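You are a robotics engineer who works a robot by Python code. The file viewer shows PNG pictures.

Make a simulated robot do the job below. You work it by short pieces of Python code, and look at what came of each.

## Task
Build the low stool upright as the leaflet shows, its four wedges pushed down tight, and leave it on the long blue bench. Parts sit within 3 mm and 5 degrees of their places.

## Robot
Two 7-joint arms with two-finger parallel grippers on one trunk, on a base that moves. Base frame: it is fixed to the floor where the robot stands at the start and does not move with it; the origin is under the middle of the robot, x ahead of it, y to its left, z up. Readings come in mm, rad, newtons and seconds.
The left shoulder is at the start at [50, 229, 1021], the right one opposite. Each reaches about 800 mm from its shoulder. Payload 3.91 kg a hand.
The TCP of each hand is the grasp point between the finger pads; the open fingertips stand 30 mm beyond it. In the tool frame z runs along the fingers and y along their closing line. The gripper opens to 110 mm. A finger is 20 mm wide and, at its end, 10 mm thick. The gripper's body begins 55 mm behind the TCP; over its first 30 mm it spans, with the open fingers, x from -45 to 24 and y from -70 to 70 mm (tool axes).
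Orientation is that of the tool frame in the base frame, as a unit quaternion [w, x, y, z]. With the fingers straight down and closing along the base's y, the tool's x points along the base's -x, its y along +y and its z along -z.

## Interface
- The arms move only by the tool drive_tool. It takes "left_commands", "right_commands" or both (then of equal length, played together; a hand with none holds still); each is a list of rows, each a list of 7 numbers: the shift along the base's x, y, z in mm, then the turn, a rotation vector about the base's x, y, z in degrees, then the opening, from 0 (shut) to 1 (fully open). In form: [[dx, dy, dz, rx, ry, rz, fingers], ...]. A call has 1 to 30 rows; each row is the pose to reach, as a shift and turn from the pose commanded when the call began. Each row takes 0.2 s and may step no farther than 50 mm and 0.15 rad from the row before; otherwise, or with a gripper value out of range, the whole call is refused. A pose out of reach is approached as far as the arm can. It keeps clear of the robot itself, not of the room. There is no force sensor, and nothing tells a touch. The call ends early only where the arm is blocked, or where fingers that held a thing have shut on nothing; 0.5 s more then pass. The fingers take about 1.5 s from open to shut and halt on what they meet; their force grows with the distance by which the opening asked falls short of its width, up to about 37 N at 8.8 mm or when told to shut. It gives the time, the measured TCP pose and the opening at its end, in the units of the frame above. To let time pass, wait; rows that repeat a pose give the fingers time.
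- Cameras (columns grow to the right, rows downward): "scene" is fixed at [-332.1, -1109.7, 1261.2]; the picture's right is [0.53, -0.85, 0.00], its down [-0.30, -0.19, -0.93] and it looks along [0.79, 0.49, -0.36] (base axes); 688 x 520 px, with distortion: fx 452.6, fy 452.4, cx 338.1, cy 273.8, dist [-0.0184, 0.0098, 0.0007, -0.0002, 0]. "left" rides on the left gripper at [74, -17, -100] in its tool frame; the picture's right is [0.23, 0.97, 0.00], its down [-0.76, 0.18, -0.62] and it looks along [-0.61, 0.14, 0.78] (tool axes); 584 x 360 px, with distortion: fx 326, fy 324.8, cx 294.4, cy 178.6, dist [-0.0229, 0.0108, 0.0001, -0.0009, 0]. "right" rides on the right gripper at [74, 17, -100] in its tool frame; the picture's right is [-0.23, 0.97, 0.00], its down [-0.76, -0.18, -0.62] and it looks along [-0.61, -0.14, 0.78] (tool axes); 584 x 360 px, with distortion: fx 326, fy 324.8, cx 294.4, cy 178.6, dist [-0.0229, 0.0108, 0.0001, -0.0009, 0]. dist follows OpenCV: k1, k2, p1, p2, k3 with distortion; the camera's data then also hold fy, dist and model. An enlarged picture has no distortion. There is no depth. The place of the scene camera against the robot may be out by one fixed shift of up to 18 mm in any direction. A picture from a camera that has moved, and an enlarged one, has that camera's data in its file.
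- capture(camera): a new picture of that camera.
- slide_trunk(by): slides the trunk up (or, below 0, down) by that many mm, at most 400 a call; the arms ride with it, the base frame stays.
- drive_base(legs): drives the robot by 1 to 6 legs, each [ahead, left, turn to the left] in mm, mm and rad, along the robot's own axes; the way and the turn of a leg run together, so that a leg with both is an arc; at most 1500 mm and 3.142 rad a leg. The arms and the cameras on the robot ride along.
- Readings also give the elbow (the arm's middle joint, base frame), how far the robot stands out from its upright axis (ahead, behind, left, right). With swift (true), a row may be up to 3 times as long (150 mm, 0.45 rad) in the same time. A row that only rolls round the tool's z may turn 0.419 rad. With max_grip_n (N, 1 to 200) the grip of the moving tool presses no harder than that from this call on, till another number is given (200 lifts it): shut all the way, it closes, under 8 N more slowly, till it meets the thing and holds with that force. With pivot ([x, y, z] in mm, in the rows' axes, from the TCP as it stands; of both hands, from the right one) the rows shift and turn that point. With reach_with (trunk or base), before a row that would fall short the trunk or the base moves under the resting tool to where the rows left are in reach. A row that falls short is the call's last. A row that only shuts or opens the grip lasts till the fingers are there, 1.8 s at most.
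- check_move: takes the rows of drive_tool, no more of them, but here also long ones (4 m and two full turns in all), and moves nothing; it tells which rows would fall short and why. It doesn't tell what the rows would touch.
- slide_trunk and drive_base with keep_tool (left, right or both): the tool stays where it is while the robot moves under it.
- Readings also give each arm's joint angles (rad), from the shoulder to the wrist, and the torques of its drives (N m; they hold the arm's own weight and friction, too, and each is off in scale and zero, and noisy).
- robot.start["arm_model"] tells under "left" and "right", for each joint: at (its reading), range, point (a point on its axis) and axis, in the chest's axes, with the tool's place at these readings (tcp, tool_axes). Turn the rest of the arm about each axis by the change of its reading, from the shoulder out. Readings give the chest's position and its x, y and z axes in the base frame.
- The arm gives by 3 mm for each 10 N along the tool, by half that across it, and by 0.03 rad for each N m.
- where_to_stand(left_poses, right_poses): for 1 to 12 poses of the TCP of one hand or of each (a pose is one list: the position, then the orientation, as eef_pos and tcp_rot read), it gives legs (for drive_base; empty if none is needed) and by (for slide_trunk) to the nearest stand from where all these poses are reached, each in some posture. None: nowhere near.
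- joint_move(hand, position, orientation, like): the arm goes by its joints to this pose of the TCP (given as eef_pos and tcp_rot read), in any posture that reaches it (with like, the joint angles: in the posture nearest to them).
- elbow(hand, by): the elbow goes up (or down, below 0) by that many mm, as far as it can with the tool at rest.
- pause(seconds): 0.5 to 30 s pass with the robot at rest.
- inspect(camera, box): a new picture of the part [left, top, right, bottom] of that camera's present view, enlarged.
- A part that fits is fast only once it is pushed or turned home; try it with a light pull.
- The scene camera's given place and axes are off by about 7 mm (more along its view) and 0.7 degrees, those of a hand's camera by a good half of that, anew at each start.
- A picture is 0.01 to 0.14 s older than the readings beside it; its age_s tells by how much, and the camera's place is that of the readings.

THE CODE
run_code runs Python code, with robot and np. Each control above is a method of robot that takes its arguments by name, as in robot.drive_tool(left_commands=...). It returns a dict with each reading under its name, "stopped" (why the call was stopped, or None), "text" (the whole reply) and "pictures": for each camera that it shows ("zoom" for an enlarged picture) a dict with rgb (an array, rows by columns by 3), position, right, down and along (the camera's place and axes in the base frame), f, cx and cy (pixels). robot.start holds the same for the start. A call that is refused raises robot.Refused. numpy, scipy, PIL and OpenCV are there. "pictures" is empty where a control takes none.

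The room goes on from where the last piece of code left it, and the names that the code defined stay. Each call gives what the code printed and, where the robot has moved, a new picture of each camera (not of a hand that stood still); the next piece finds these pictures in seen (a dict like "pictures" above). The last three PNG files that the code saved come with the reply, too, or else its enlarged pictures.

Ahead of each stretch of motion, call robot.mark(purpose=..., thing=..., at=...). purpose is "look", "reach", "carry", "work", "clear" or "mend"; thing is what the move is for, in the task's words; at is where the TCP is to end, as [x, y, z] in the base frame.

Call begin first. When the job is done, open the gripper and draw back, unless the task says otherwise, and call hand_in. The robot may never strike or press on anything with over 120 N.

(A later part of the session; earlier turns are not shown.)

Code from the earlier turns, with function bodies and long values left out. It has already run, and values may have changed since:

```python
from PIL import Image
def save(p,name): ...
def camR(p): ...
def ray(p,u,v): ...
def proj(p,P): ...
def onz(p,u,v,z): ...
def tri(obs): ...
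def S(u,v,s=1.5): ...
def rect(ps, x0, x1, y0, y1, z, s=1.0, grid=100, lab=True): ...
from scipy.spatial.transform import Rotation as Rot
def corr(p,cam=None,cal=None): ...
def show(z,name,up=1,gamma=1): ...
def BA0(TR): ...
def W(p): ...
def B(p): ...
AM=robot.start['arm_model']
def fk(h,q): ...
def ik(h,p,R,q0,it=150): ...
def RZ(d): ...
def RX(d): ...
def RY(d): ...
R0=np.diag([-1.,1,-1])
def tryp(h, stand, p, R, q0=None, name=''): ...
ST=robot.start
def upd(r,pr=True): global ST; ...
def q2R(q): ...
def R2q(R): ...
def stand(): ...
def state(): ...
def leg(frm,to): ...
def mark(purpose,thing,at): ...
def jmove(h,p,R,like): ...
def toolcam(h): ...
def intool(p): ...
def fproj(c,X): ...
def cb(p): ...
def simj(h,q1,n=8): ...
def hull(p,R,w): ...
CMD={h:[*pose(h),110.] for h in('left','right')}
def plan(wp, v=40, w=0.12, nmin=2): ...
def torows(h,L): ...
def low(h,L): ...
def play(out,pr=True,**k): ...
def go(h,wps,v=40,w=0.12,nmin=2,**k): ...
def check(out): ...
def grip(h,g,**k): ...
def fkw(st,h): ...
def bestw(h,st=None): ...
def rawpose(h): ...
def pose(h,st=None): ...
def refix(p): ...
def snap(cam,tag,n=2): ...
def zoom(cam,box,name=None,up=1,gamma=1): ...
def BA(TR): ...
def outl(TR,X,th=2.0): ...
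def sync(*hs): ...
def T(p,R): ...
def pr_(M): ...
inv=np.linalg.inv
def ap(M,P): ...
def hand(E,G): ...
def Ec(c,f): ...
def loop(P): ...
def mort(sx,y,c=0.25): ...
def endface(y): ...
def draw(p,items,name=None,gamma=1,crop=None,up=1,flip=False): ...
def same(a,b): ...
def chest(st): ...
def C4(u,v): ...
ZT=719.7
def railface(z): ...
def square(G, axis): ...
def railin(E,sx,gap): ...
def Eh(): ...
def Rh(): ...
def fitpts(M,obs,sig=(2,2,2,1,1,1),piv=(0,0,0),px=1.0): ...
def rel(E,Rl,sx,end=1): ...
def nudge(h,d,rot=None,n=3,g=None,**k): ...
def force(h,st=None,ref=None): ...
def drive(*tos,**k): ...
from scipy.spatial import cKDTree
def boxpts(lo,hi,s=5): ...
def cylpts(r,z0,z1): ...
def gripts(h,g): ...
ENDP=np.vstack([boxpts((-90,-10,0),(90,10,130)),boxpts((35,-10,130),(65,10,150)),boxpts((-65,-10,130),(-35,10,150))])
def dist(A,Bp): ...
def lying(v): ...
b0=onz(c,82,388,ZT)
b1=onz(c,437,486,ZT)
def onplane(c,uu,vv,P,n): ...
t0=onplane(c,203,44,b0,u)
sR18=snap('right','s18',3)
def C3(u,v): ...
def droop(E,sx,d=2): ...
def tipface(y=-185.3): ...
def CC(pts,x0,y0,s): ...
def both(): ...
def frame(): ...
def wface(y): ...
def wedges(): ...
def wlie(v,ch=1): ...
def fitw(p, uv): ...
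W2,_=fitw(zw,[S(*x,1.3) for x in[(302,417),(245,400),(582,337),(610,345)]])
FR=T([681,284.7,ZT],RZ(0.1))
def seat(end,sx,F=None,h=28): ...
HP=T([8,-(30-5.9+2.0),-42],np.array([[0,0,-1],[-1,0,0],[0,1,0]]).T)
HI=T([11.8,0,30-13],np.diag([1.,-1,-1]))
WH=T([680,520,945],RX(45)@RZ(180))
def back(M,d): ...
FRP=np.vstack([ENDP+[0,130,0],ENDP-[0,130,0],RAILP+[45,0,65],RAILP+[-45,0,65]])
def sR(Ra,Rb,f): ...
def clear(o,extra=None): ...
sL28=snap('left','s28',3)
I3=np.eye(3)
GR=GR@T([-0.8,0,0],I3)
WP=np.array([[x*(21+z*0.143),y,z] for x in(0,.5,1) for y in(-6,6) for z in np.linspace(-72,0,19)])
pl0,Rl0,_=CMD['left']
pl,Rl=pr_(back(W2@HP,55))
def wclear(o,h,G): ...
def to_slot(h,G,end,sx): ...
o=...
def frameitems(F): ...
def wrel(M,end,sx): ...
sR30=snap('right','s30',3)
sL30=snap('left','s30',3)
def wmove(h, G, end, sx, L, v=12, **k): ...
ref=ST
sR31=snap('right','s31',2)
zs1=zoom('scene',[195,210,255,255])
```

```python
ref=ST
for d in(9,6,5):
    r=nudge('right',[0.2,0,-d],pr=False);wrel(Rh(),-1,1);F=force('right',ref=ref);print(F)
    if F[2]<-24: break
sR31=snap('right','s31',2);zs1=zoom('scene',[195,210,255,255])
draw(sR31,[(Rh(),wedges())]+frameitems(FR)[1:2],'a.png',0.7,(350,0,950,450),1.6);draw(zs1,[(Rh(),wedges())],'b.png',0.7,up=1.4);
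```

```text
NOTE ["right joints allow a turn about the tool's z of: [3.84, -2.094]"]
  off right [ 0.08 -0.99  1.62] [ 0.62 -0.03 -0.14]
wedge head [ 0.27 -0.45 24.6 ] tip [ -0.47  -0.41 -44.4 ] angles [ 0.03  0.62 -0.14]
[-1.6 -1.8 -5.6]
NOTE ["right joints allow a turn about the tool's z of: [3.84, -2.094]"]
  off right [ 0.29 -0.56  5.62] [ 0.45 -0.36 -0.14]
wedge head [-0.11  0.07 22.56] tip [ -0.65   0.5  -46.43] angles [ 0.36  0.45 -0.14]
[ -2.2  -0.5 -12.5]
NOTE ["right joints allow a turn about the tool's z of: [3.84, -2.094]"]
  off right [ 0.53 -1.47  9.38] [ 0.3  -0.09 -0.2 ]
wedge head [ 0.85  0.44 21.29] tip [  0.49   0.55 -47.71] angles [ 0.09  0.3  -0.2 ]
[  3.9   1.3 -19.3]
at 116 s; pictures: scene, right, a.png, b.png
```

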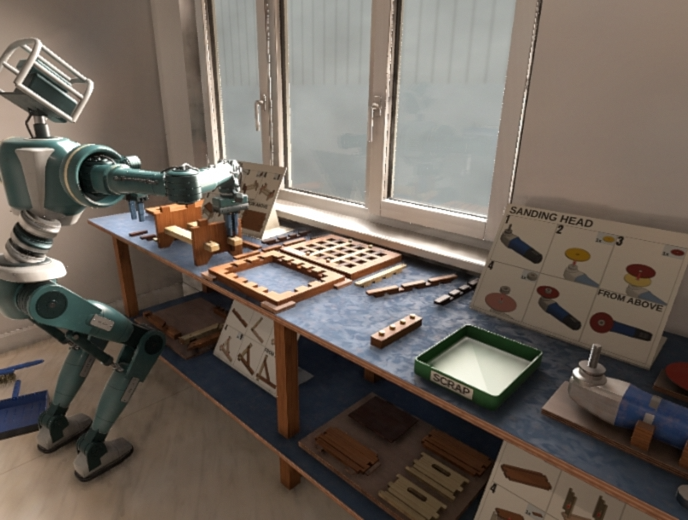

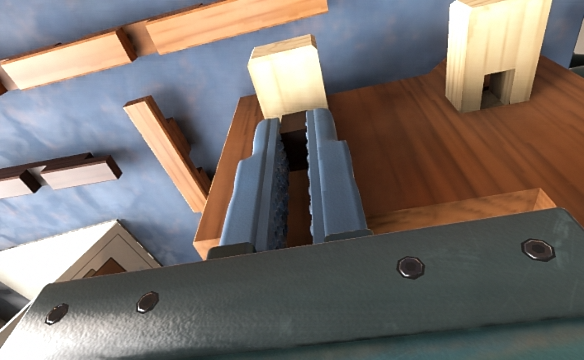

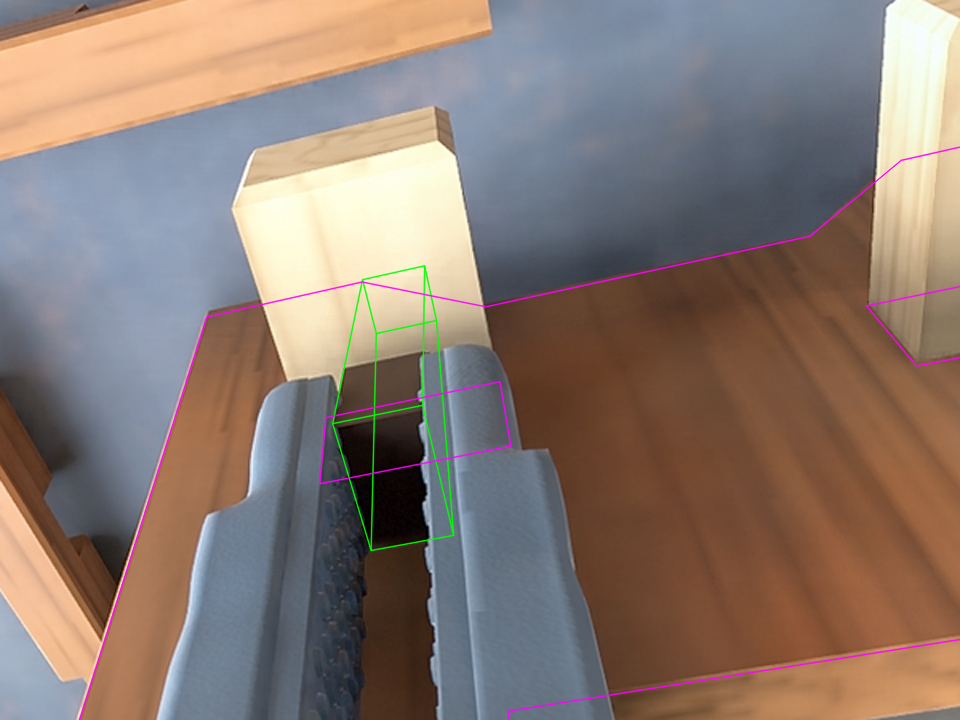

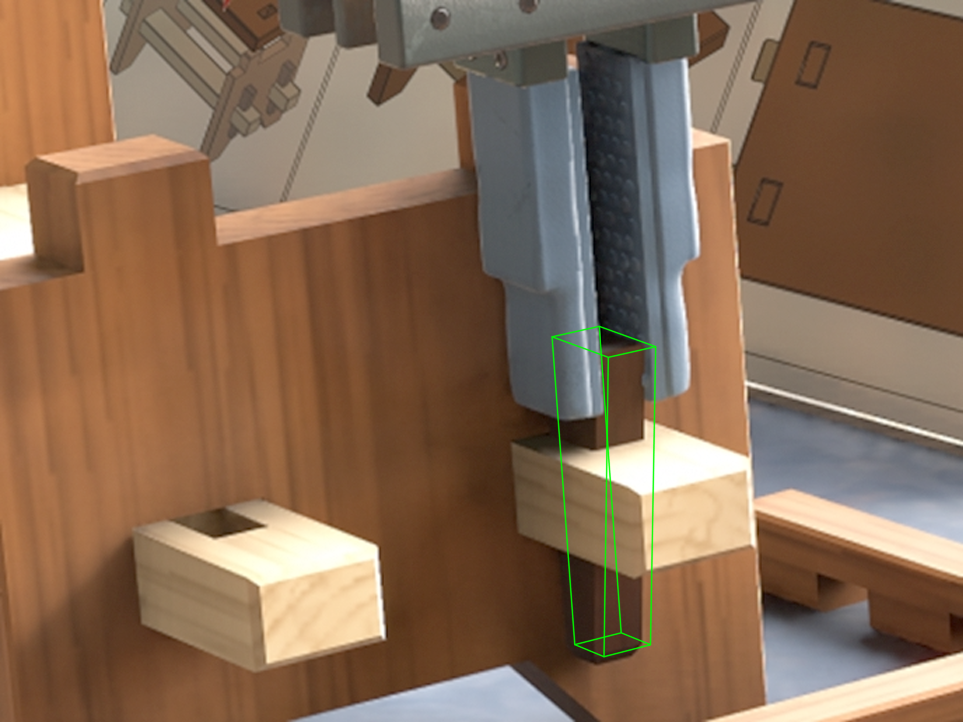

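```python
def tipcrop(z,end,sx,up=4,hw=45):
    u,v=fproj(cb(z),ap(seat(end,sx,h=22),[8,0,-48]))[0].astype(int)
    return draw(z,[(seat(end,sx,h=22),loop([np.array([x,y,-69]) for x,y in((0,-5.9),(11.1,-5.9),(11.1,5.9),(0,5.9))]))],None,0.55,(u-hw,v-75,u+hw,v+65),up)
ims=[tipcrop(zs1,-1,1)]
r=nudge('right',[-0.3,0.3,-9],pr=False);wrel(Rh(),-1,1);print(force('right',ref=ref))
ims.append(tipcrop(zoom('scene',[195,210,255,255]),-1,1))
up=pose('right')[0][2]-CMD['right'][0][2]+1.5+3.0
r=go('right',[(CMD['right'][0]+[0,0,up],None,0)],v=8,pr=False);wrel(Rh(),-1,1);print(force('right',ref=ref))
ims.append(tipcrop(zoom('scene',[195,210,255,255]),-1,1))
Image.fromarray(np.hstack(ims)).save('a.png')
```

```text
NOTE ["right joints allow a turn about the tool's z of: [3.84, -2.094]"]
  off right [ 0.63 -1.18 12.1 ] [ 0.03 -0.38 -0.14]
wedge head [ 0.34  0.31 14.96] tip [  0.3    0.76 -54.03] angles [ 0.38  0.03 -0.14]
[  1.1   0.9 -27.8]
NOTE ["right joints allow a turn about the tool's z of: [3.84, -2.094]"]
  off right [-0.99 -1.55 -2.21] [-0.46 -0.13 -0.26]
wedge head [ 0.86 -1.36 17.15] tip [  1.42  -1.21 -51.84] angles [ 0.13 -0.46 -0.26]
[-1.5  0.1  5.9]
at 118 s; pictures: scene, right, a.png
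```

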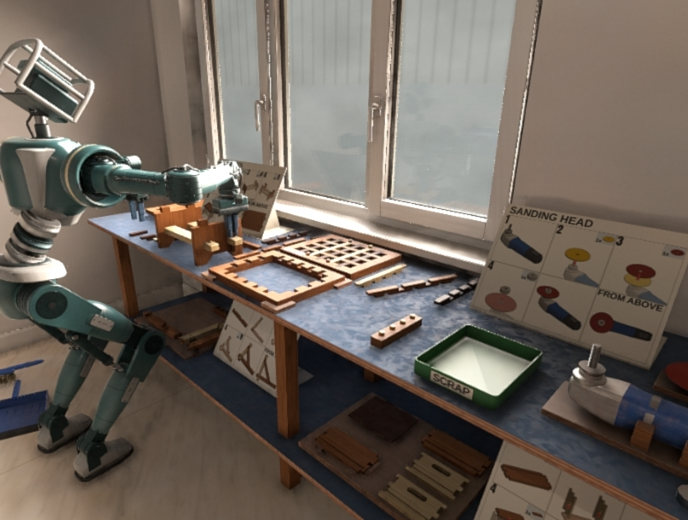

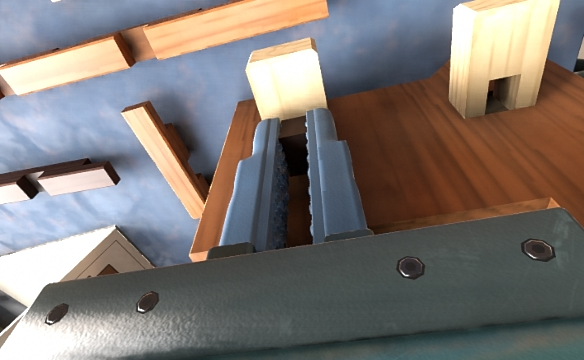

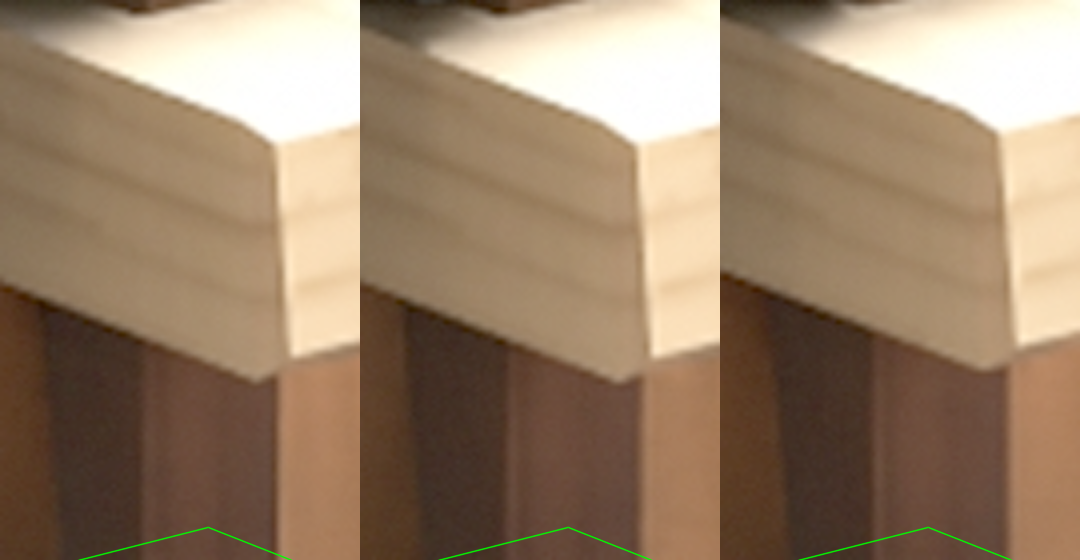

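```python
def tipcrop(z,end,sx,up=3,hw=70):
    u,v=fproj(cb(z),ap(seat(end,sx,h=22),[8,0,-36]))[0].astype(int)
    return draw(z,[(seat(end,sx,h=22),wedges())],None,0.55,(max(0,u-hw),max(0,v-150),u+hw,v+145),up)
zs2=zoom('scene',[195,210,255,255])
Image.fromarray(np.hstack([tipcrop(zs1,-1,1),tipcrop(zs2,-1,1)])).save('a.png')
zr=zoom('right',[230,80,360,190]);draw(zr,[(Rh(),wedges())],'b.png',0.5,up=1.6);
```

```text
at 118 s; pictures: a.png, b.png
```

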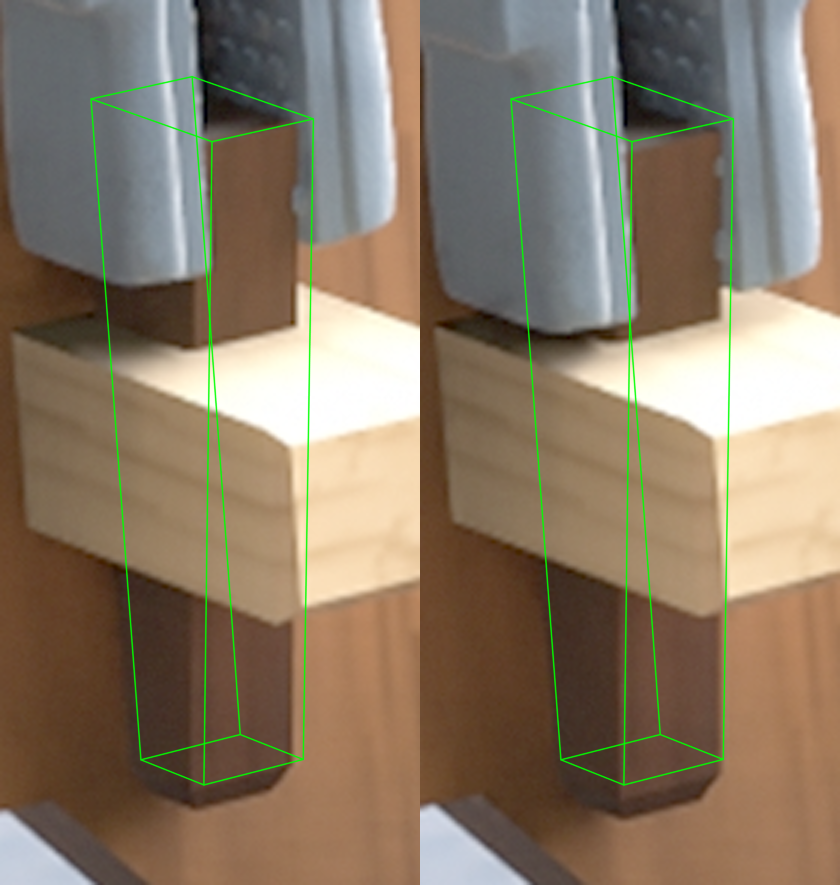

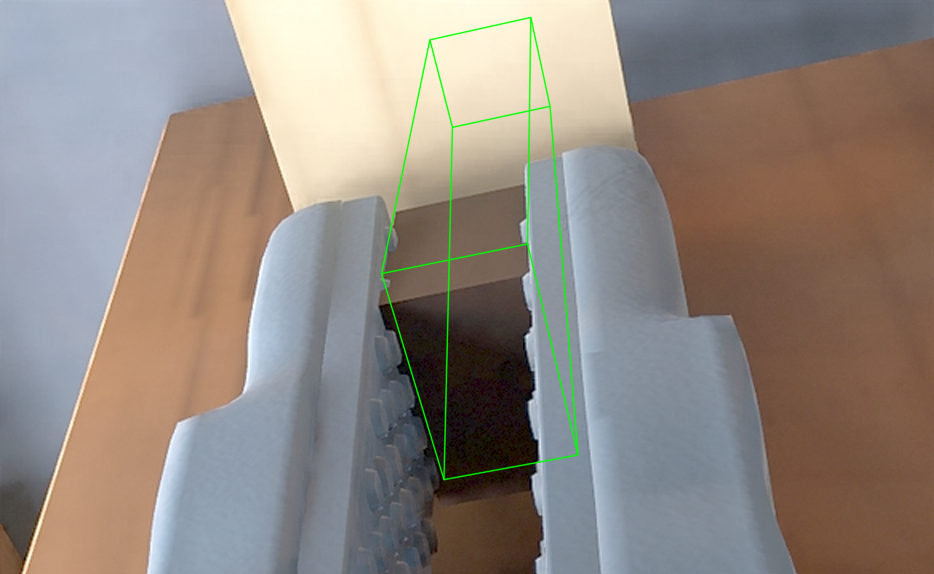

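```python
def planeview(p,O,ex,ey,w,h,s):
    # picture of the plane through O, ex to the right, ey up
    R=np.array([ey,-np.array(ex),np.cross(ey,-np.array(ex))]);c=cb(p)
    q={**c,'position':R@(c['position']-O),**{k:R@c[k] for k in('right','down','along')}}
    return rect([q],h[0],h[1],-w[1],-w[0],0,s,grid=0)
ex=u_=(b1-b0)/np.linalg.norm(b1-b0);ey=(t0-b0)/np.linalg.norm(t0-b0)
LV=planeview(sR18,b0,ex,ey,(110,270),(0,140),8)
Image.fromarray(((LV/255.)**0.6*255).astype(np.uint8)).save('a.png')
LV2=planeview(sL28,b0,ex,ey,(0,425),(0,300),3)
Image.fromarray(((LV2/255.)**0.6*255).astype(np.uint8)).save('b.png')
```

```text
at 118 s; pictures: a.png, b.png
```

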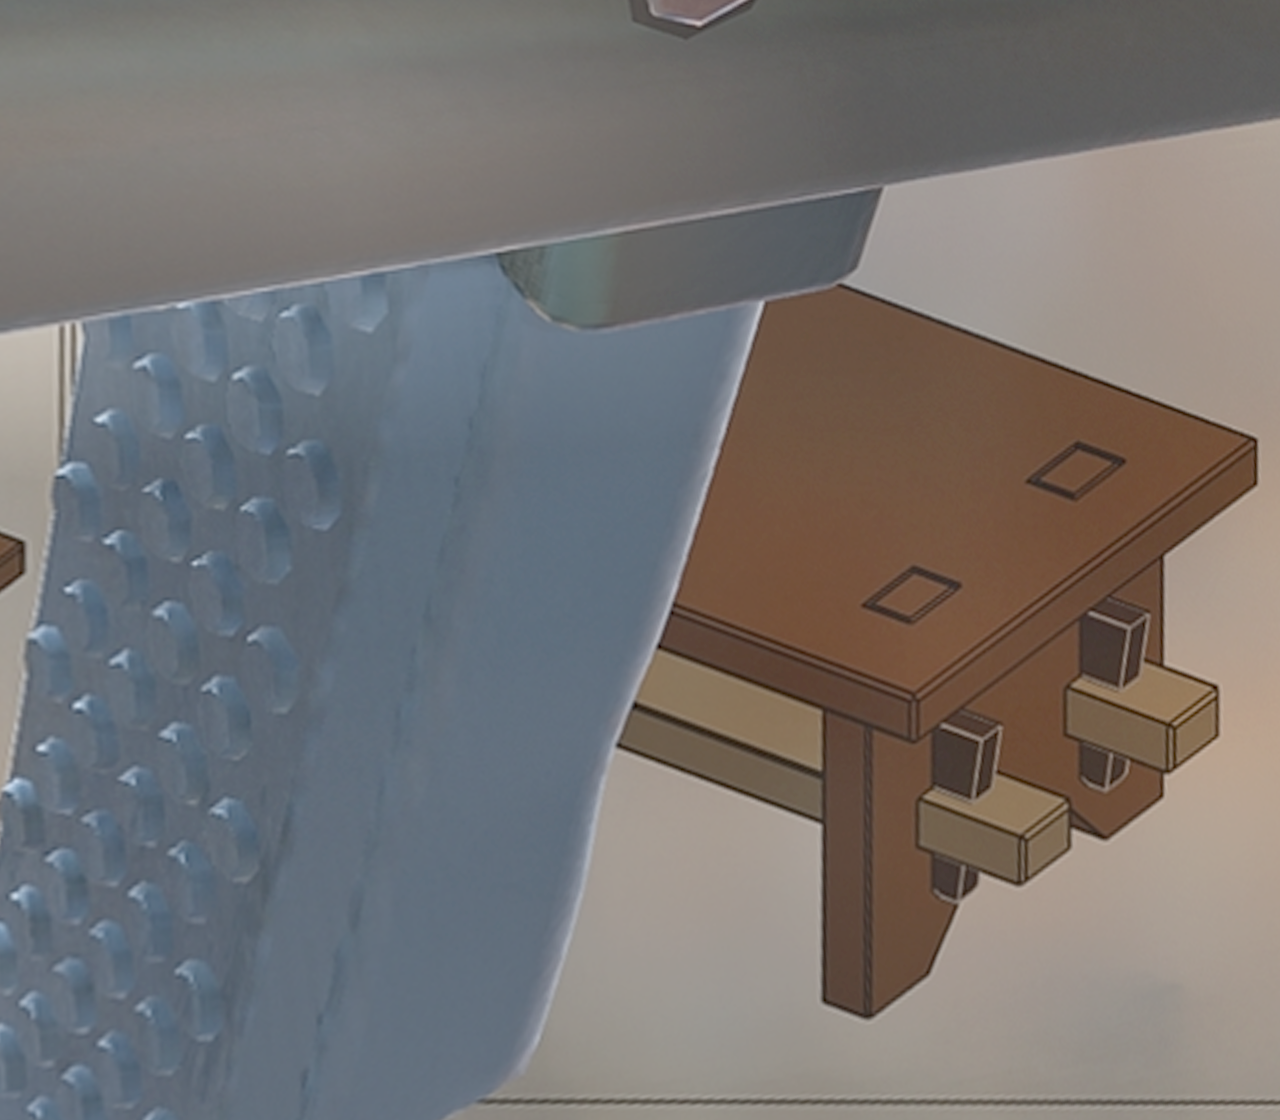

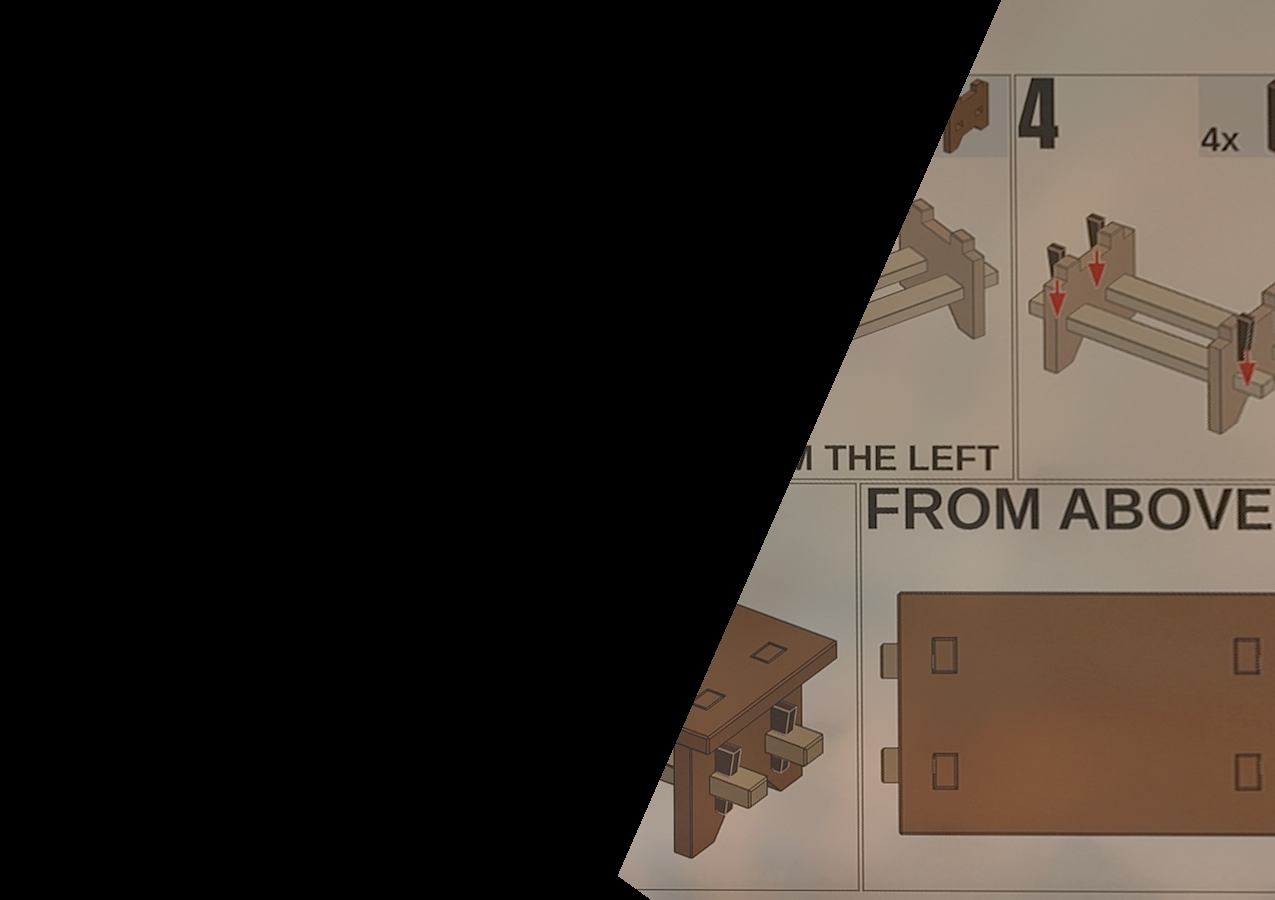

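```python
LV=planeview(sR18,b0,ex,ey,(220,265),(22,70),24)
Image.fromarray(((LV/255.)**0.6*255).astype(np.uint8)).save('a.png')
st=stand();C=RZ(st[2]);c0=np.array([st[0],st[1],st[3]])
def ikm(h,p,R,q0,st=None):
    st=st or stand();C=RZ(st[2]);c0=np.array([st[0],st[1],st[3]])
    q,e,ea,pts=ik(h,C.T@(p-c0),C.T@R,q0,70);lo,hi=np.array(AM[h]['range']).T
    return (np.minimum(q-lo,hi-q).min() if e<1 and ea<.5 else -1),q,pts@C.T+c0
trF=cKDTree(ap(FR,np.vstack([ENDP+[0,130,0],ENDP-[0,130,0]])));trR=cKDTree(ap(T(*pose('right')),gripts('right',12)))
for bb in(205,235):
  for az in(-90,-60):
    for tl in(25,35,45):
        for yw in(-150,-110):
            R=RZ(az)@RY(-tl)@RZ(-az)@RZ(yw)@R0;p=np.array([726,bb,ZT+80])-R[:,2]*30
            m,q,pts=ikm('left',p,R,[1.4,0,-1.4,1.2,1.4,-1.2,-1]);G=ap(T(p,R),gripts('left',14))
            print(bb,az,tl,yw,'margin %.2f'%m,'ends %.0f right %.0f'%(trF.query(G)[0].min(),trR.query(G)[0].min()),pts[5])
```

```text
205 -90 25 -150 margin -1.00 ends 22 right 16 [791.  419.8 991.7]
205 -90 25 -110 margin -1.00 ends 27 right 44 [791.  419.7 991.7]
205 -90 35 -150 margin -1.00 ends 24 right 33 [766.7 399.2 972. ]
205 -90 35 -110 margin -1.00 ends 28 right 50 [766.6 399.2 972. ]
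205 -90 45 -150 margin -1.00 ends 26 right 49 [740.  381.8 950.9]
205 -90 45 -110 margin -1.00 ends 22 right 52 [740.  381.7 950.9]
205 -60 25 -150 margin -1.00 ends 22 right 11 [743.1 381.  992.2]
205 -60 25 -110 margin -1.00 ends 27 right 36 [743.1 381.  992.1]
205 -60 35 -150 margin -1.00 ends 23 right 28 [696.5 356.7 973.3]
205 -60 35 -110 margin -1.00 ends 28 right 48 [696.5 356.6 973.2]
205 -60 45 -150 margin -1.00 ends 25 right 43 [649.3 340.9 955. ]
205 -60 45 -110 margin -1.00 ends 27 right 53 [649.3 340.9 954.9]
235 -90 25 -150 margin -1.00 ends 52 right 43 [769.6 400.4 994.2]
235 -90 25 -110 margin -1.00 ends 19 right 74 [769.6 400.3 994.2]
235 -90 35 -150 margin -1.00 ends 35 right 58 [738.2 378.8 977.4]
235 -90 35 -110 margin -1.00 ends 3 right 80 [738.1 378.8 977.4]
235 -90 45 -150 margin 0.08 ends 16 right 76 [726.1 390.6 955.3]
235 -90 45 -110 margin 0.08 ends 0 right 82 [726.1 390.6 955.2]
235 -60 25 -150 margin -1.00 ends 52 right 37 [717.3 365.9 995. ]
235 -60 25 -110 margin -1.00 ends 30 right 63 [717.3 365.9 995. ]
235 -60 35 -150 margin 0.02 ends 34 right 52 [663.1 344.5 979.9]
235 -60 35 -110 margin 0.02 ends 6 right 74 [663.1 344.5 979.9]
235 -60 45 -150 margin 0.12 ends 9 right 68 [648.3 369.7 955.3]
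235 -60 45 -110 margin 0.12 ends 1 right 83 [648.3 369.8 955.3]
at 118 s; pictures: a.png
```

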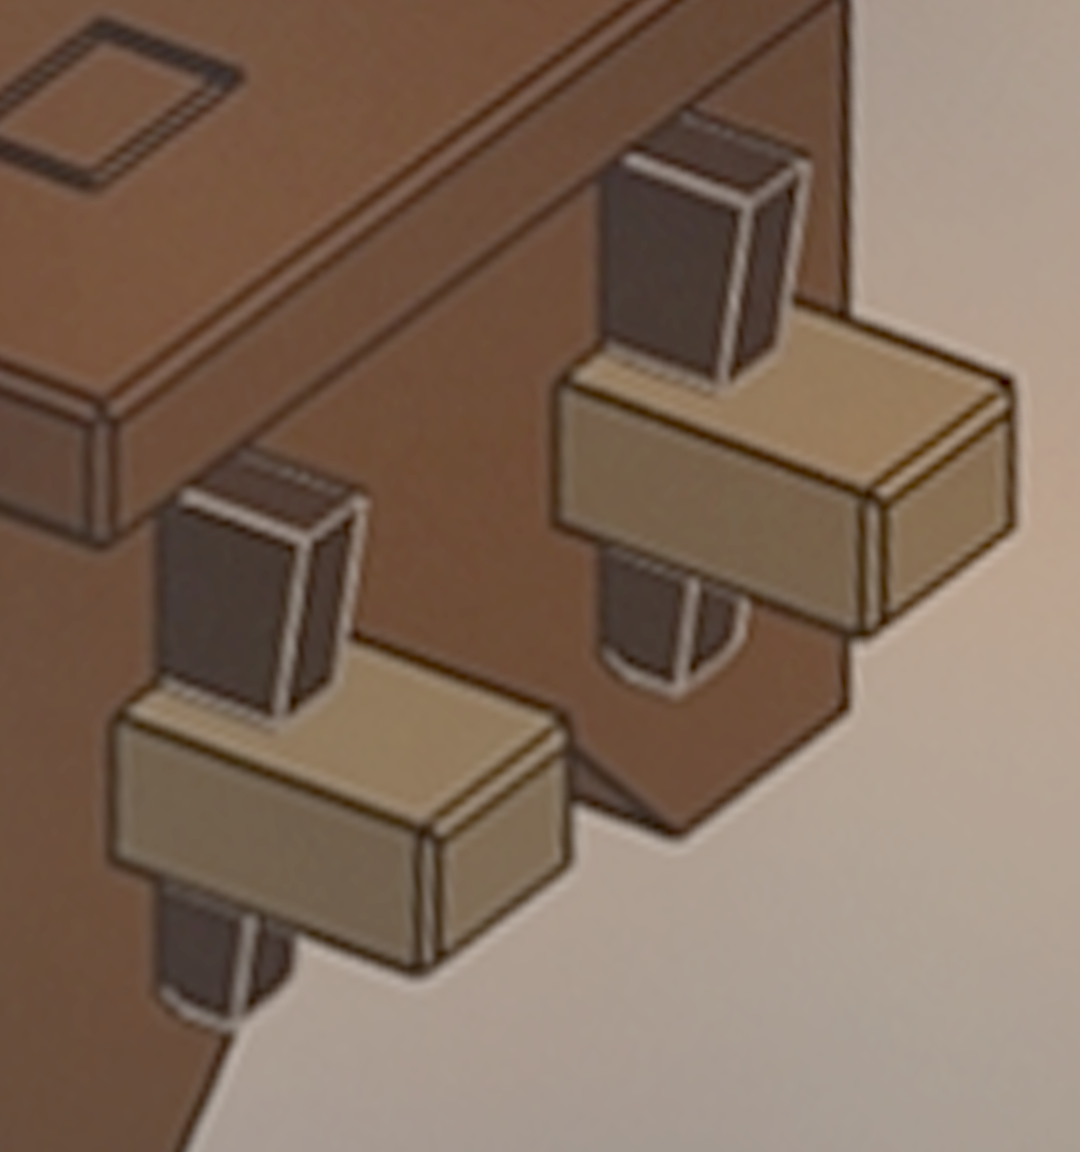

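```python
mark('clear','first wedge',CMD['right'][0]+[0,-10,100])
p0,Ra,_=CMD['right'];p0=p0+[0.5,0.8,-2.6]
r=play({'right':[(p0,Ra,0),(p0,Ra,18),(p0,Ra,28)]},pr=False)
W2,ch=fitw(sL30,CC([(389,720),(239,690),(443,175),(543,198)],650,0,1.6));assert ch==1
CMD['right'][0]=CMD['right'][0]+[0.2,-0.8,-0.8];p0=CMD['right'][0]
pl,Rl=pr_(W2@HP)
mark('reach','second wedge',pl)
o=plan({'left':[(pl,Rl,32)],'right':[(p0+[0,-10,100],None,30)]},v=30);clear(o)
r=play(o,pr=False)
r=grip('left',0,pr=False);print(ST['left_grip_width']);assert 13<ST['left_grip_width']<19
GL=inv(T(*pose('left')))@W2;GL[1,3]=inv(HP)[1,3]
p1,R1=hand(WH,GL);pr,Rr=pr_(back(WH@HI,45))
o=plan({'left':[(pl+[3,-3,60],sR(Rl,R1,.15),0),(p1+[-8,35,-15],sR(Rl,R1,.8),0),(p1,R1,0)],
        'right':[(p0+[-5,20,135],sR(Ra,Rr,.15),30),([675,400,985],sR(Ra,Rr,.8),30),(pr,Rr,30)]},w=0.135);check(o);clear(o)
mark('carry','second wedge',p1)
r=play(o)
sL28=snap('left','s32',3);sR28=snap('right','s32',3)
draw(sL28,[(Eh(),wedges())],'a.png',0.6,(600,100,1200,750),1.2);draw(sR28,[(Eh(),wedges())],'b.png',0.6,(550,0,1150,500),1.5)
zs1=zoom('scene',[195,210,255,255]);draw(zs1,[(seat(-1,1,h=20.5),wedges())]+frameitems(FR)[1:2],'c.png',0.6,up=2);
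```

```text
NOTE ["right joints allow a turn about the tool's z of: [3.84, -2.094]"]
  off right [-0.72 -0.7  -0.92] [-0.29  0.06 -0.03]
[(np.float64(0.78), 1, array([578.5, 621.9,   7.7])), (np.float64(3.89), -1, array([577.1, 642.5,  -0.1]))]
left to things [117. 111. 105. 101. 100.]
right to things [ 2.  4.  7. 20. 31.]
hand to hand [407. 413. 417. 424. 428.]
NOTE ["left joints allow a turn about the tool's z of: [1.222, -4.887]", "right joints allow a turn about the tool's z of: [3.84, -2.094]"]
  off left [0.09 1.07 0.97] [-0.22  0.29  0.23]
  off right [-0.15 -1.79 -2.23] [-0.27  0.15 -0.08]
NOTE ["left joints allow a turn about the tool's z of: [1.222, -4.887]"]
  off left [-0.3   0.58  0.44] [-0.36  0.36  0.12]
14.7
every row is in reach
left 15 rows; lowest finger, body above bench [14.7 98.4]
right 15 rows; lowest finger, body above bench [186.2 258.5]
left to things [103. 113. 130. 138. 136. 137. 139. 141. 144. 147. 150. 152. 142. 132. 126.]
right to things [ 37.  52.  61.  64.  71.  87. 110. 127. 109.  91.  82.  79.  82.  91.  98.]
hand to hand [429. 422. 402. 378. 349. 319. 289. 260. 232. 205. 170. 136. 101.  76.  64.]
NOTE ["left joints allow a turn about the tool's z of: [2.443, -4.189]", "right joints allow a turn about the tool's z of: [2.269, -4.538]"]
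t 125.4 stand [ 277.9  469.3   12.4 1022. ]
  left [671.  566.3 935. ] rot [-35.4 -36.  -84.4] w 14.7 q [1.37, 0.663, -1.176, 1.88, 1.943, -1.206, -0.616] tq [10.64, 0.67, 5.55, 0.47, 0.5, 0.34, -0.02] elb [490.5 926.2 980.6]
  right [666.3 477.1 988.4] rot [45.1  0.4 -0.2] w 30.9 q [1.794, 0.974, -1.463, 2.171, 1.962, -0.958, 1.414] tq [14.08, -1.01, 4.91, -1.68, 0.16, 0.86, 0.06] elb [ 609.1   53.2 1066.9]
  off left [-0.77 -2.    0.77] [-0.34 -0.06  0.19]
  off right [-1.91  0.89 -0.46] [ 0.15  0.4  -0.05]
at 125 s; pictures: scene, right, left, a.png, b.png, c.png
```

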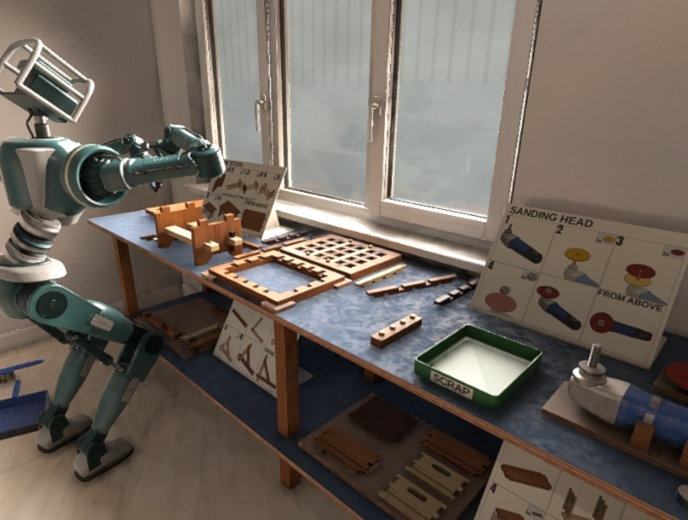

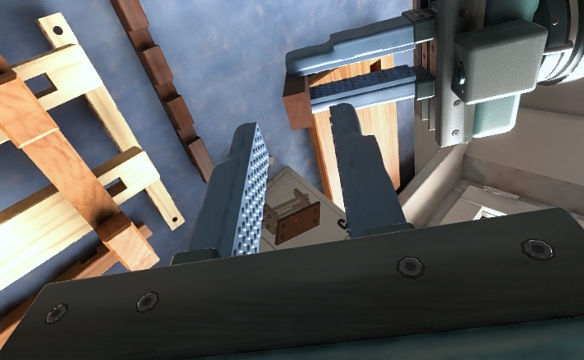

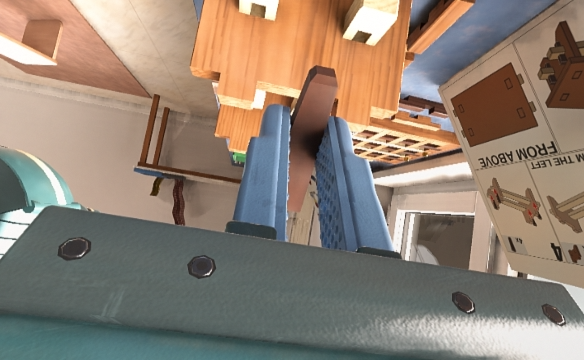

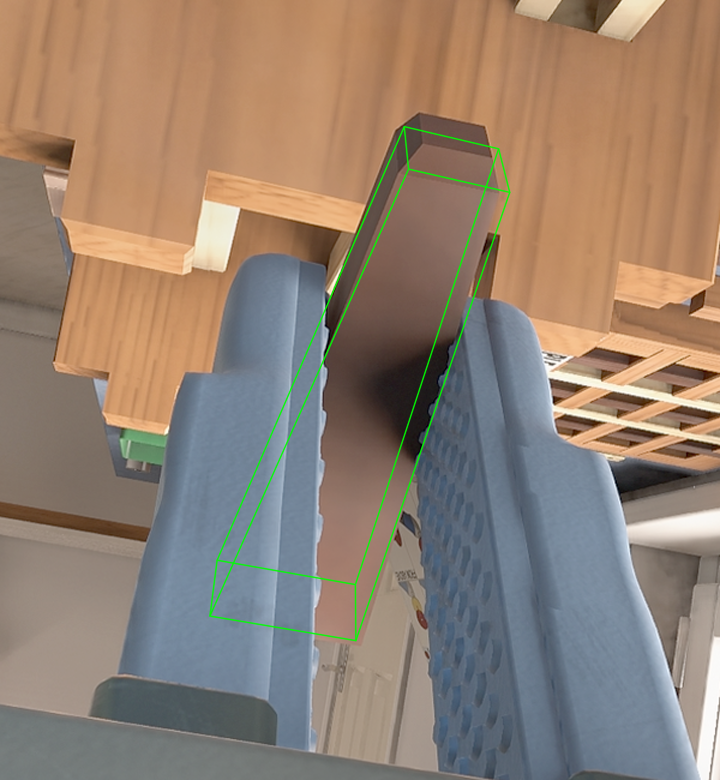

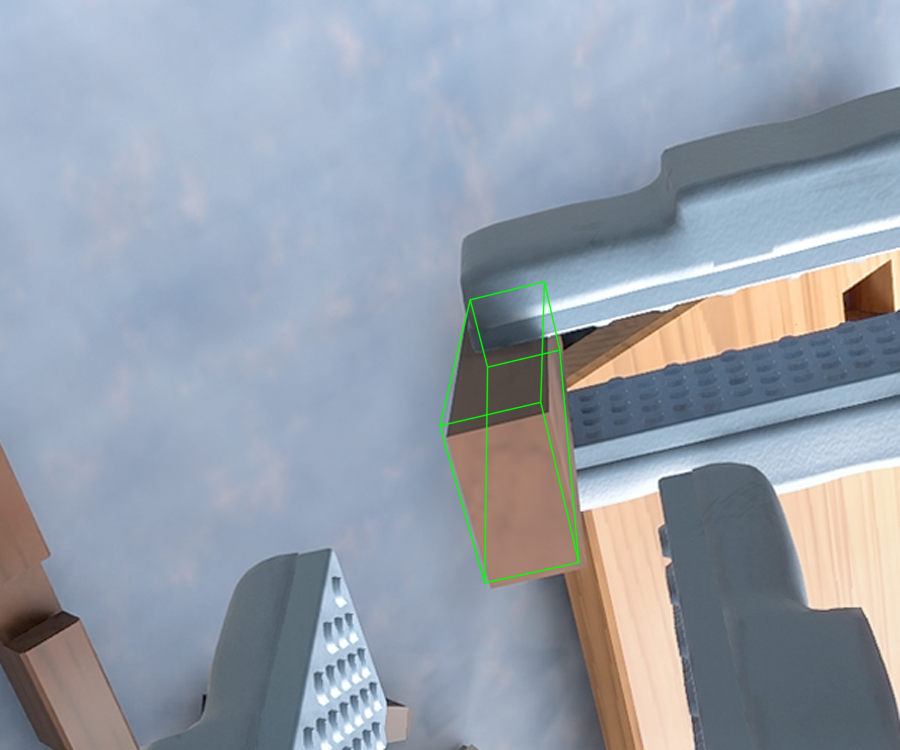

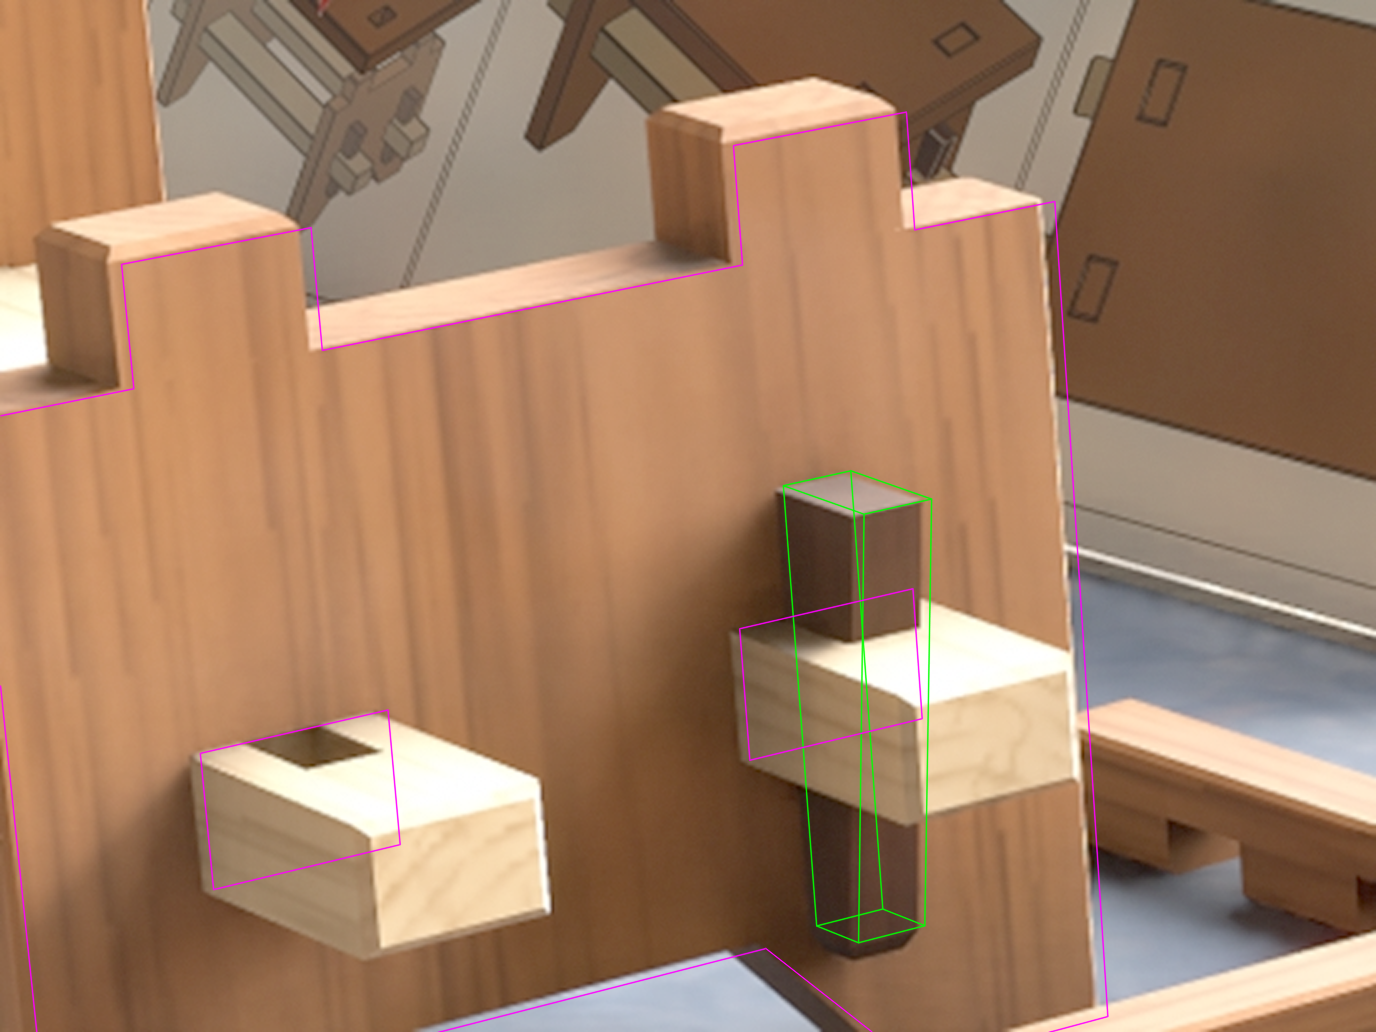

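```python
WC=np.array([(0,0),(20.6,0),(11.0,-69),(0,-69)])
def seat(end,sx,F=None,h=26): return (FR if F is None else F)@T([45*sx,140*end,75+h],RZ(90*end))
def take(h,Wg,name):
    g='left' if h=='right' else 'right'
    p,R=pr_(Wg@HI);mark('reach',name,p)
    Gg=inv(T(*pose(g)))@Wg
    go(h,[(p,R,22)],v=22,pr=False)
    e=pose(h)[0]-p;print('tool error',e)
    p2=CMD[h][0]-e*0.8
    play({h:[(p2,R,16),(p2,R,0)]},pr=False);print(ST[h+'_grip_width'])
    G=square(inv(T(*pose(h)))@T(*pose(g))@Gg,1);print(inv(G)[:3,3])
    assert 9<ST[h+'_grip_width']<13
    mark('clear',name,CMD[g][0]);grip(g,34,pr=False)
    return G
Wg=fitpts(Eh(),[(sL28,[(0,-5.9,-69),(11,-5.9,-69),(0,-5.9,0)],CC([(503,196),(405,175),(362,644)],600,100,1.2)),(sR28,[(20.6,5.9,0),(20.6,-5.9,0),(0,-5.9,0),(0,5.9,0)],CC([(446,436),(548,412),(587,568),(490,588)],550,0,1.5))],(1,1,1,.5,2,.5),(8,0,-35))
CMD['right'][0]=CMD['right'][0]+[-0.8,0,-0.3]
GR=take('right',Wg,'second wedge')
HP2=HP@T([0,0,0],RZ(180))
for psi in(20,40):
    for pos in([680,560,945],[700,520,950]):
        M=T(pos,RZ(180+psi)@RX(45)@RZ(180));print(psi,pos)
        tryp('left',stand(),*pr_(M@HI),[1.4,.7,-1.3,2,1.7,-1.3,-1.3],'take');tryp('right',stand(),*pr_(M@HP2),[1.4,.7,-1.3,1.7,1.7,-1.3,2.2],'give')
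sL29=snap('left','s33',2);sR29=snap('right','s33',3)
Image.fromarray(np.hstack([draw(sL29,[(Rh(),wedges())],None,0.6,(400,50,800,500),1.6),draw(sR29,[(Rh(),wedges())],None,0.6,(700,150,1100,600),1.6)])).save('a.png')
```

```text
fit [-0.16 -0.72  0.31 -0.21 -1.15  0.06] rms px 0.8143830382192115
NOTE ["right joints allow a turn about the tool's z of: [2.269, -4.363]"]
  off right [ 0.1  -0.6  -1.02] [-0.13 -0.02 -0.02]
tool error [ 0.1 -0.6 -1. ]
NOTE ["right joints allow a turn about the tool's z of: [2.269, -4.363]"]
  off right [ 0.04 -0.58 -0.09] [-0.11 -0.12  0.01]
10.9
[11.9 -0.  17.5]
NOTE ["left joints allow a turn about the tool's z of: [2.443, -4.189]"]
  off left [-0.04 -1.86  1.41] [0.02 0.1  0.08]
20 [680, 560, 945]
take left err 0 0.0 q [1.38, 0.67, -1.11, 1.97, 1.7, -1.17, -1.75] margin 0.54 elbow [483.5 933.  982.1] wrist [ 641.1  701.6 1091.4]
give right err 0 0.0 q [1.56, 0.77, -1.4, 1.84, 2.09, -1.1, 2.44] margin 0.57 elbow [ 650.5  111.4 1021.1] wrist [ 750.   391.3 1068.1]
20 [700, 520, 950]
take left err 0 0.0 q [1.43, 0.54, -1.15, 1.88, 1.65, -1.15, -1.7] margin 0.64 elbow [514.9 901.7 990.1] wrist [ 661.1  661.6 1096.4]
give right err 0 0.0 q [1.47, 0.84, -1.28, 1.81, 2.1, -1.22, 2.36] margin 0.64 elbow [ 637.6   90.  1005. ] wrist [ 770.   351.3 1073.1]
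40 [680, 560, 945]
take left err 0 0.0 q [1.51, 0.73, -1.25, 2.15, 1.42, -1.09, -1.2] margin 0.37 elbow [ 474.9  943.5 1011.7] wrist [ 595.   679.7 1091.4]
give right err 0 0.0 q [1.42, 0.57, -1.2, 1.56, 2.12, -1.46, 2.1] margin 0.55 elbow [671.5 167.6 987.2] wrist [ 803.4  425.4 1068.1]
40 [700, 520, 950]
take left err 0 0.0 q [1.54, 0.57, -1.28, 2.05, 1.37, -1.1, -1.14] margin 0.47 elbow [ 509.4  910.5 1019.7] wrist [ 615.   639.7 1096.4]
give right err 0 0.0 q [1.43, 0.65, -1.2, 1.53, 2.17, -1.53, 2.02] margin 0.48 elbow [663.8 143.5 992.8] wrist [ 823.4  385.4 1073.1]
at 128 s; pictures: scene, right, left, a.png
```

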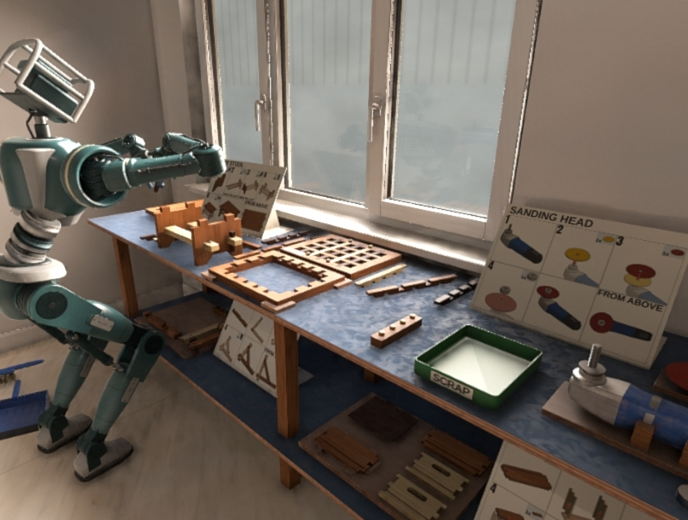

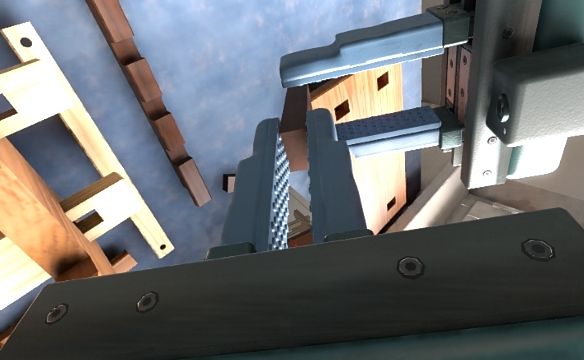

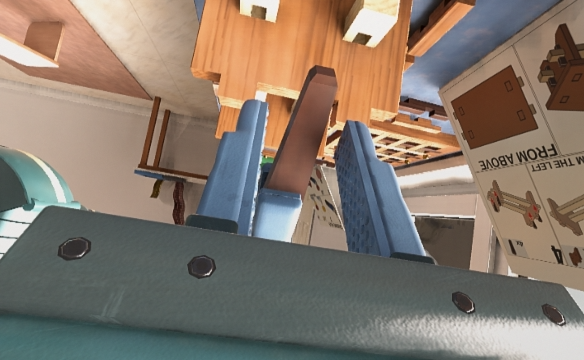

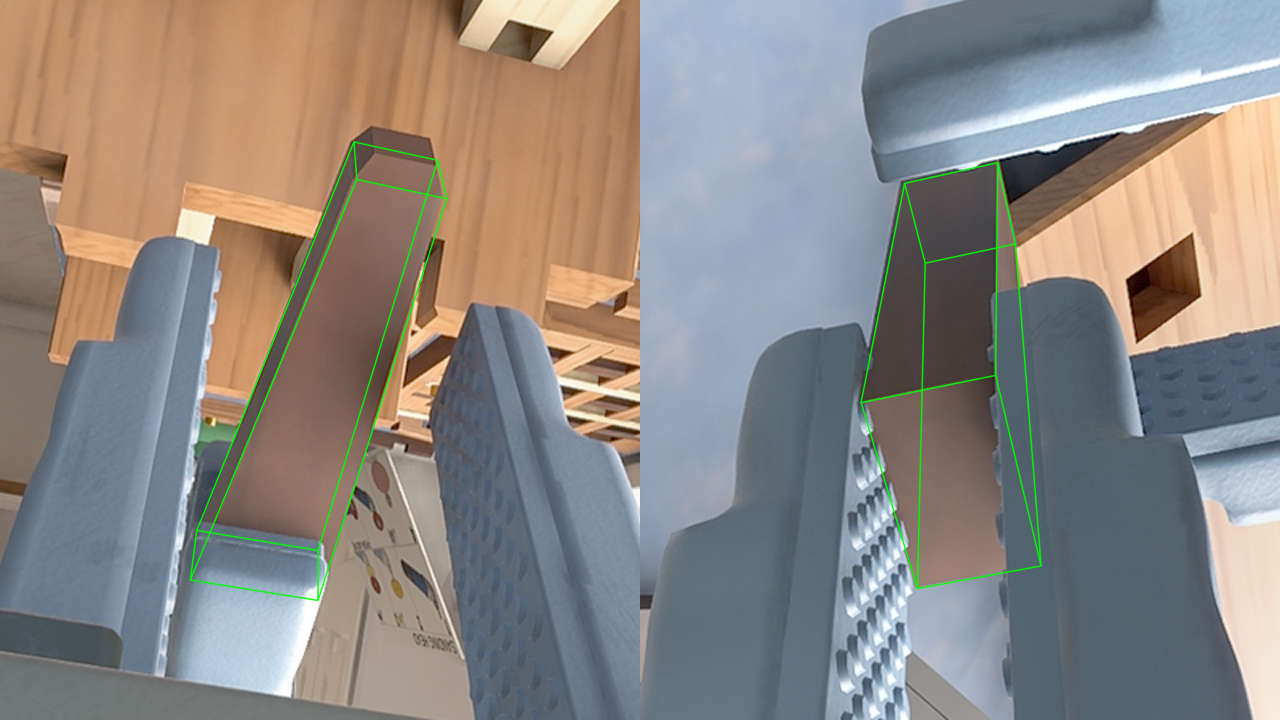

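```python
WH2=T([670,560,950],RZ(210)@RX(45)@RZ(180))
pl0,Rl0,_=CMD['left'];pl,Rl=pr_(back(WH2@HI,60));pm=pl0-Rl0[:,2]*35
o=plan({'left':[(pm,None,34),(pm+(pl-pm)*.45,sR(Rl0,Rl,.4),32),(pm+(pl-pm)*.9,sR(Rl0,Rl,.85),30),(pl,Rl,30)],'right':to_slot('right',GR,-1,-1)},w=0.14,v=34)
check(o);clear(o);wclear(o,'right',GR)
mark('carry','second wedge',o['right'][-1][0])
r=play(o)
wrel(Rh(),-1,-1)
sR30=snap('right','s34',3);zs1=zoom('scene',[190,215,250,260])
draw(sR30,[(Rh(),wedges())]+frameitems(FR)[1:]+[(seat(-1,1,h=20.3),wedges())],'a.png',0.7,(200,0,1200,600),1.4);draw(zs1,[(Rh(),wedges())]+frameitems(FR)[1:],'b.png',0.7,up=1.4);
```

```text
right hand would fall short: row 13, 14, 15 (row 13: joint 6 at its end (1 is at the shoulder); short by 27.0 mm and 0.105 rad; another posture of the arm reaches the last pose; with reach_with the robot looks for a place from which the rows are in reach)
left 18 rows; lowest finger, body above bench [197.  227.1]
right 18 rows; lowest finger, body above bench [141.5 226.4]
left to things [140. 159. 165. 168. 171. 173. 175. 177. 180. 184. 187. 190. 193. 195. 197. 198. 199. 200.]
right to things [ 84.  87.  96.  89.  81.  87. 103. 122. 140. 121.  98.  90.  88.  85.  74.  43.  14.   7.]
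hand to hand [ 23.  28.  41.  66. 101. 141. 182. 220. 257. 301. 347. 387. 419. 430. 426. 417. 405. 398.]
wedge to things [ 10.  25.  36.  56.  72.  46.  47.  63.  89. 115.  70.  37.  29.  27.  19.  13.   9.   5.]
NOTE ['right hand out of reach, approached as far as the arm can: row 13 (row 13: joint 6 at its end (1 is at the shoulder); short by 19.0 mm and 0.07 rad)', "left joints allow a turn about the tool's z of: [1.745, -4.363]", "right joints allow a turn about the tool's z of: [3.316, -2.443]"]
t 131.9 stand [ 277.9  469.4   12.4 1023.8]
  left [655.  609.  996.7] rot [   0.3  -52.8 -126.9] w 30.3 q [1.44, 0.791, -1.012, 2.072, 1.782, -1.292, -1.26] tq [9.1, 0.42, 4.72, -0.33, 0.05, 0.34, 0.01] elb [ 462.8  953.5 1004.7]
  right [642.1 154.9 989.2] rot [10.6  0.4 72.7] w 10.9 q [1.84, 1.557, -1.297, 2.065, 2.044, -2.014, -0.4] tq [7.46, -2.69, 4.01, -1.3, 0.11, 0.21, 0.09] elb [ 461.2  -43.4 1034.1]
  off left [ 2.01 -4.03 -7.8 ] [-4.27 15.19  9.62]
  off right [ 5.84 27.27 98.04] [  6.86   7.32 -17.13]
wedge head [-24.04   7.6  178.49] tip [-33.45   0.2  110.53] angles [ -7.31   6.88 -17.13]
at 132 s; pictures: scene, right, left, a.png, b.png
```

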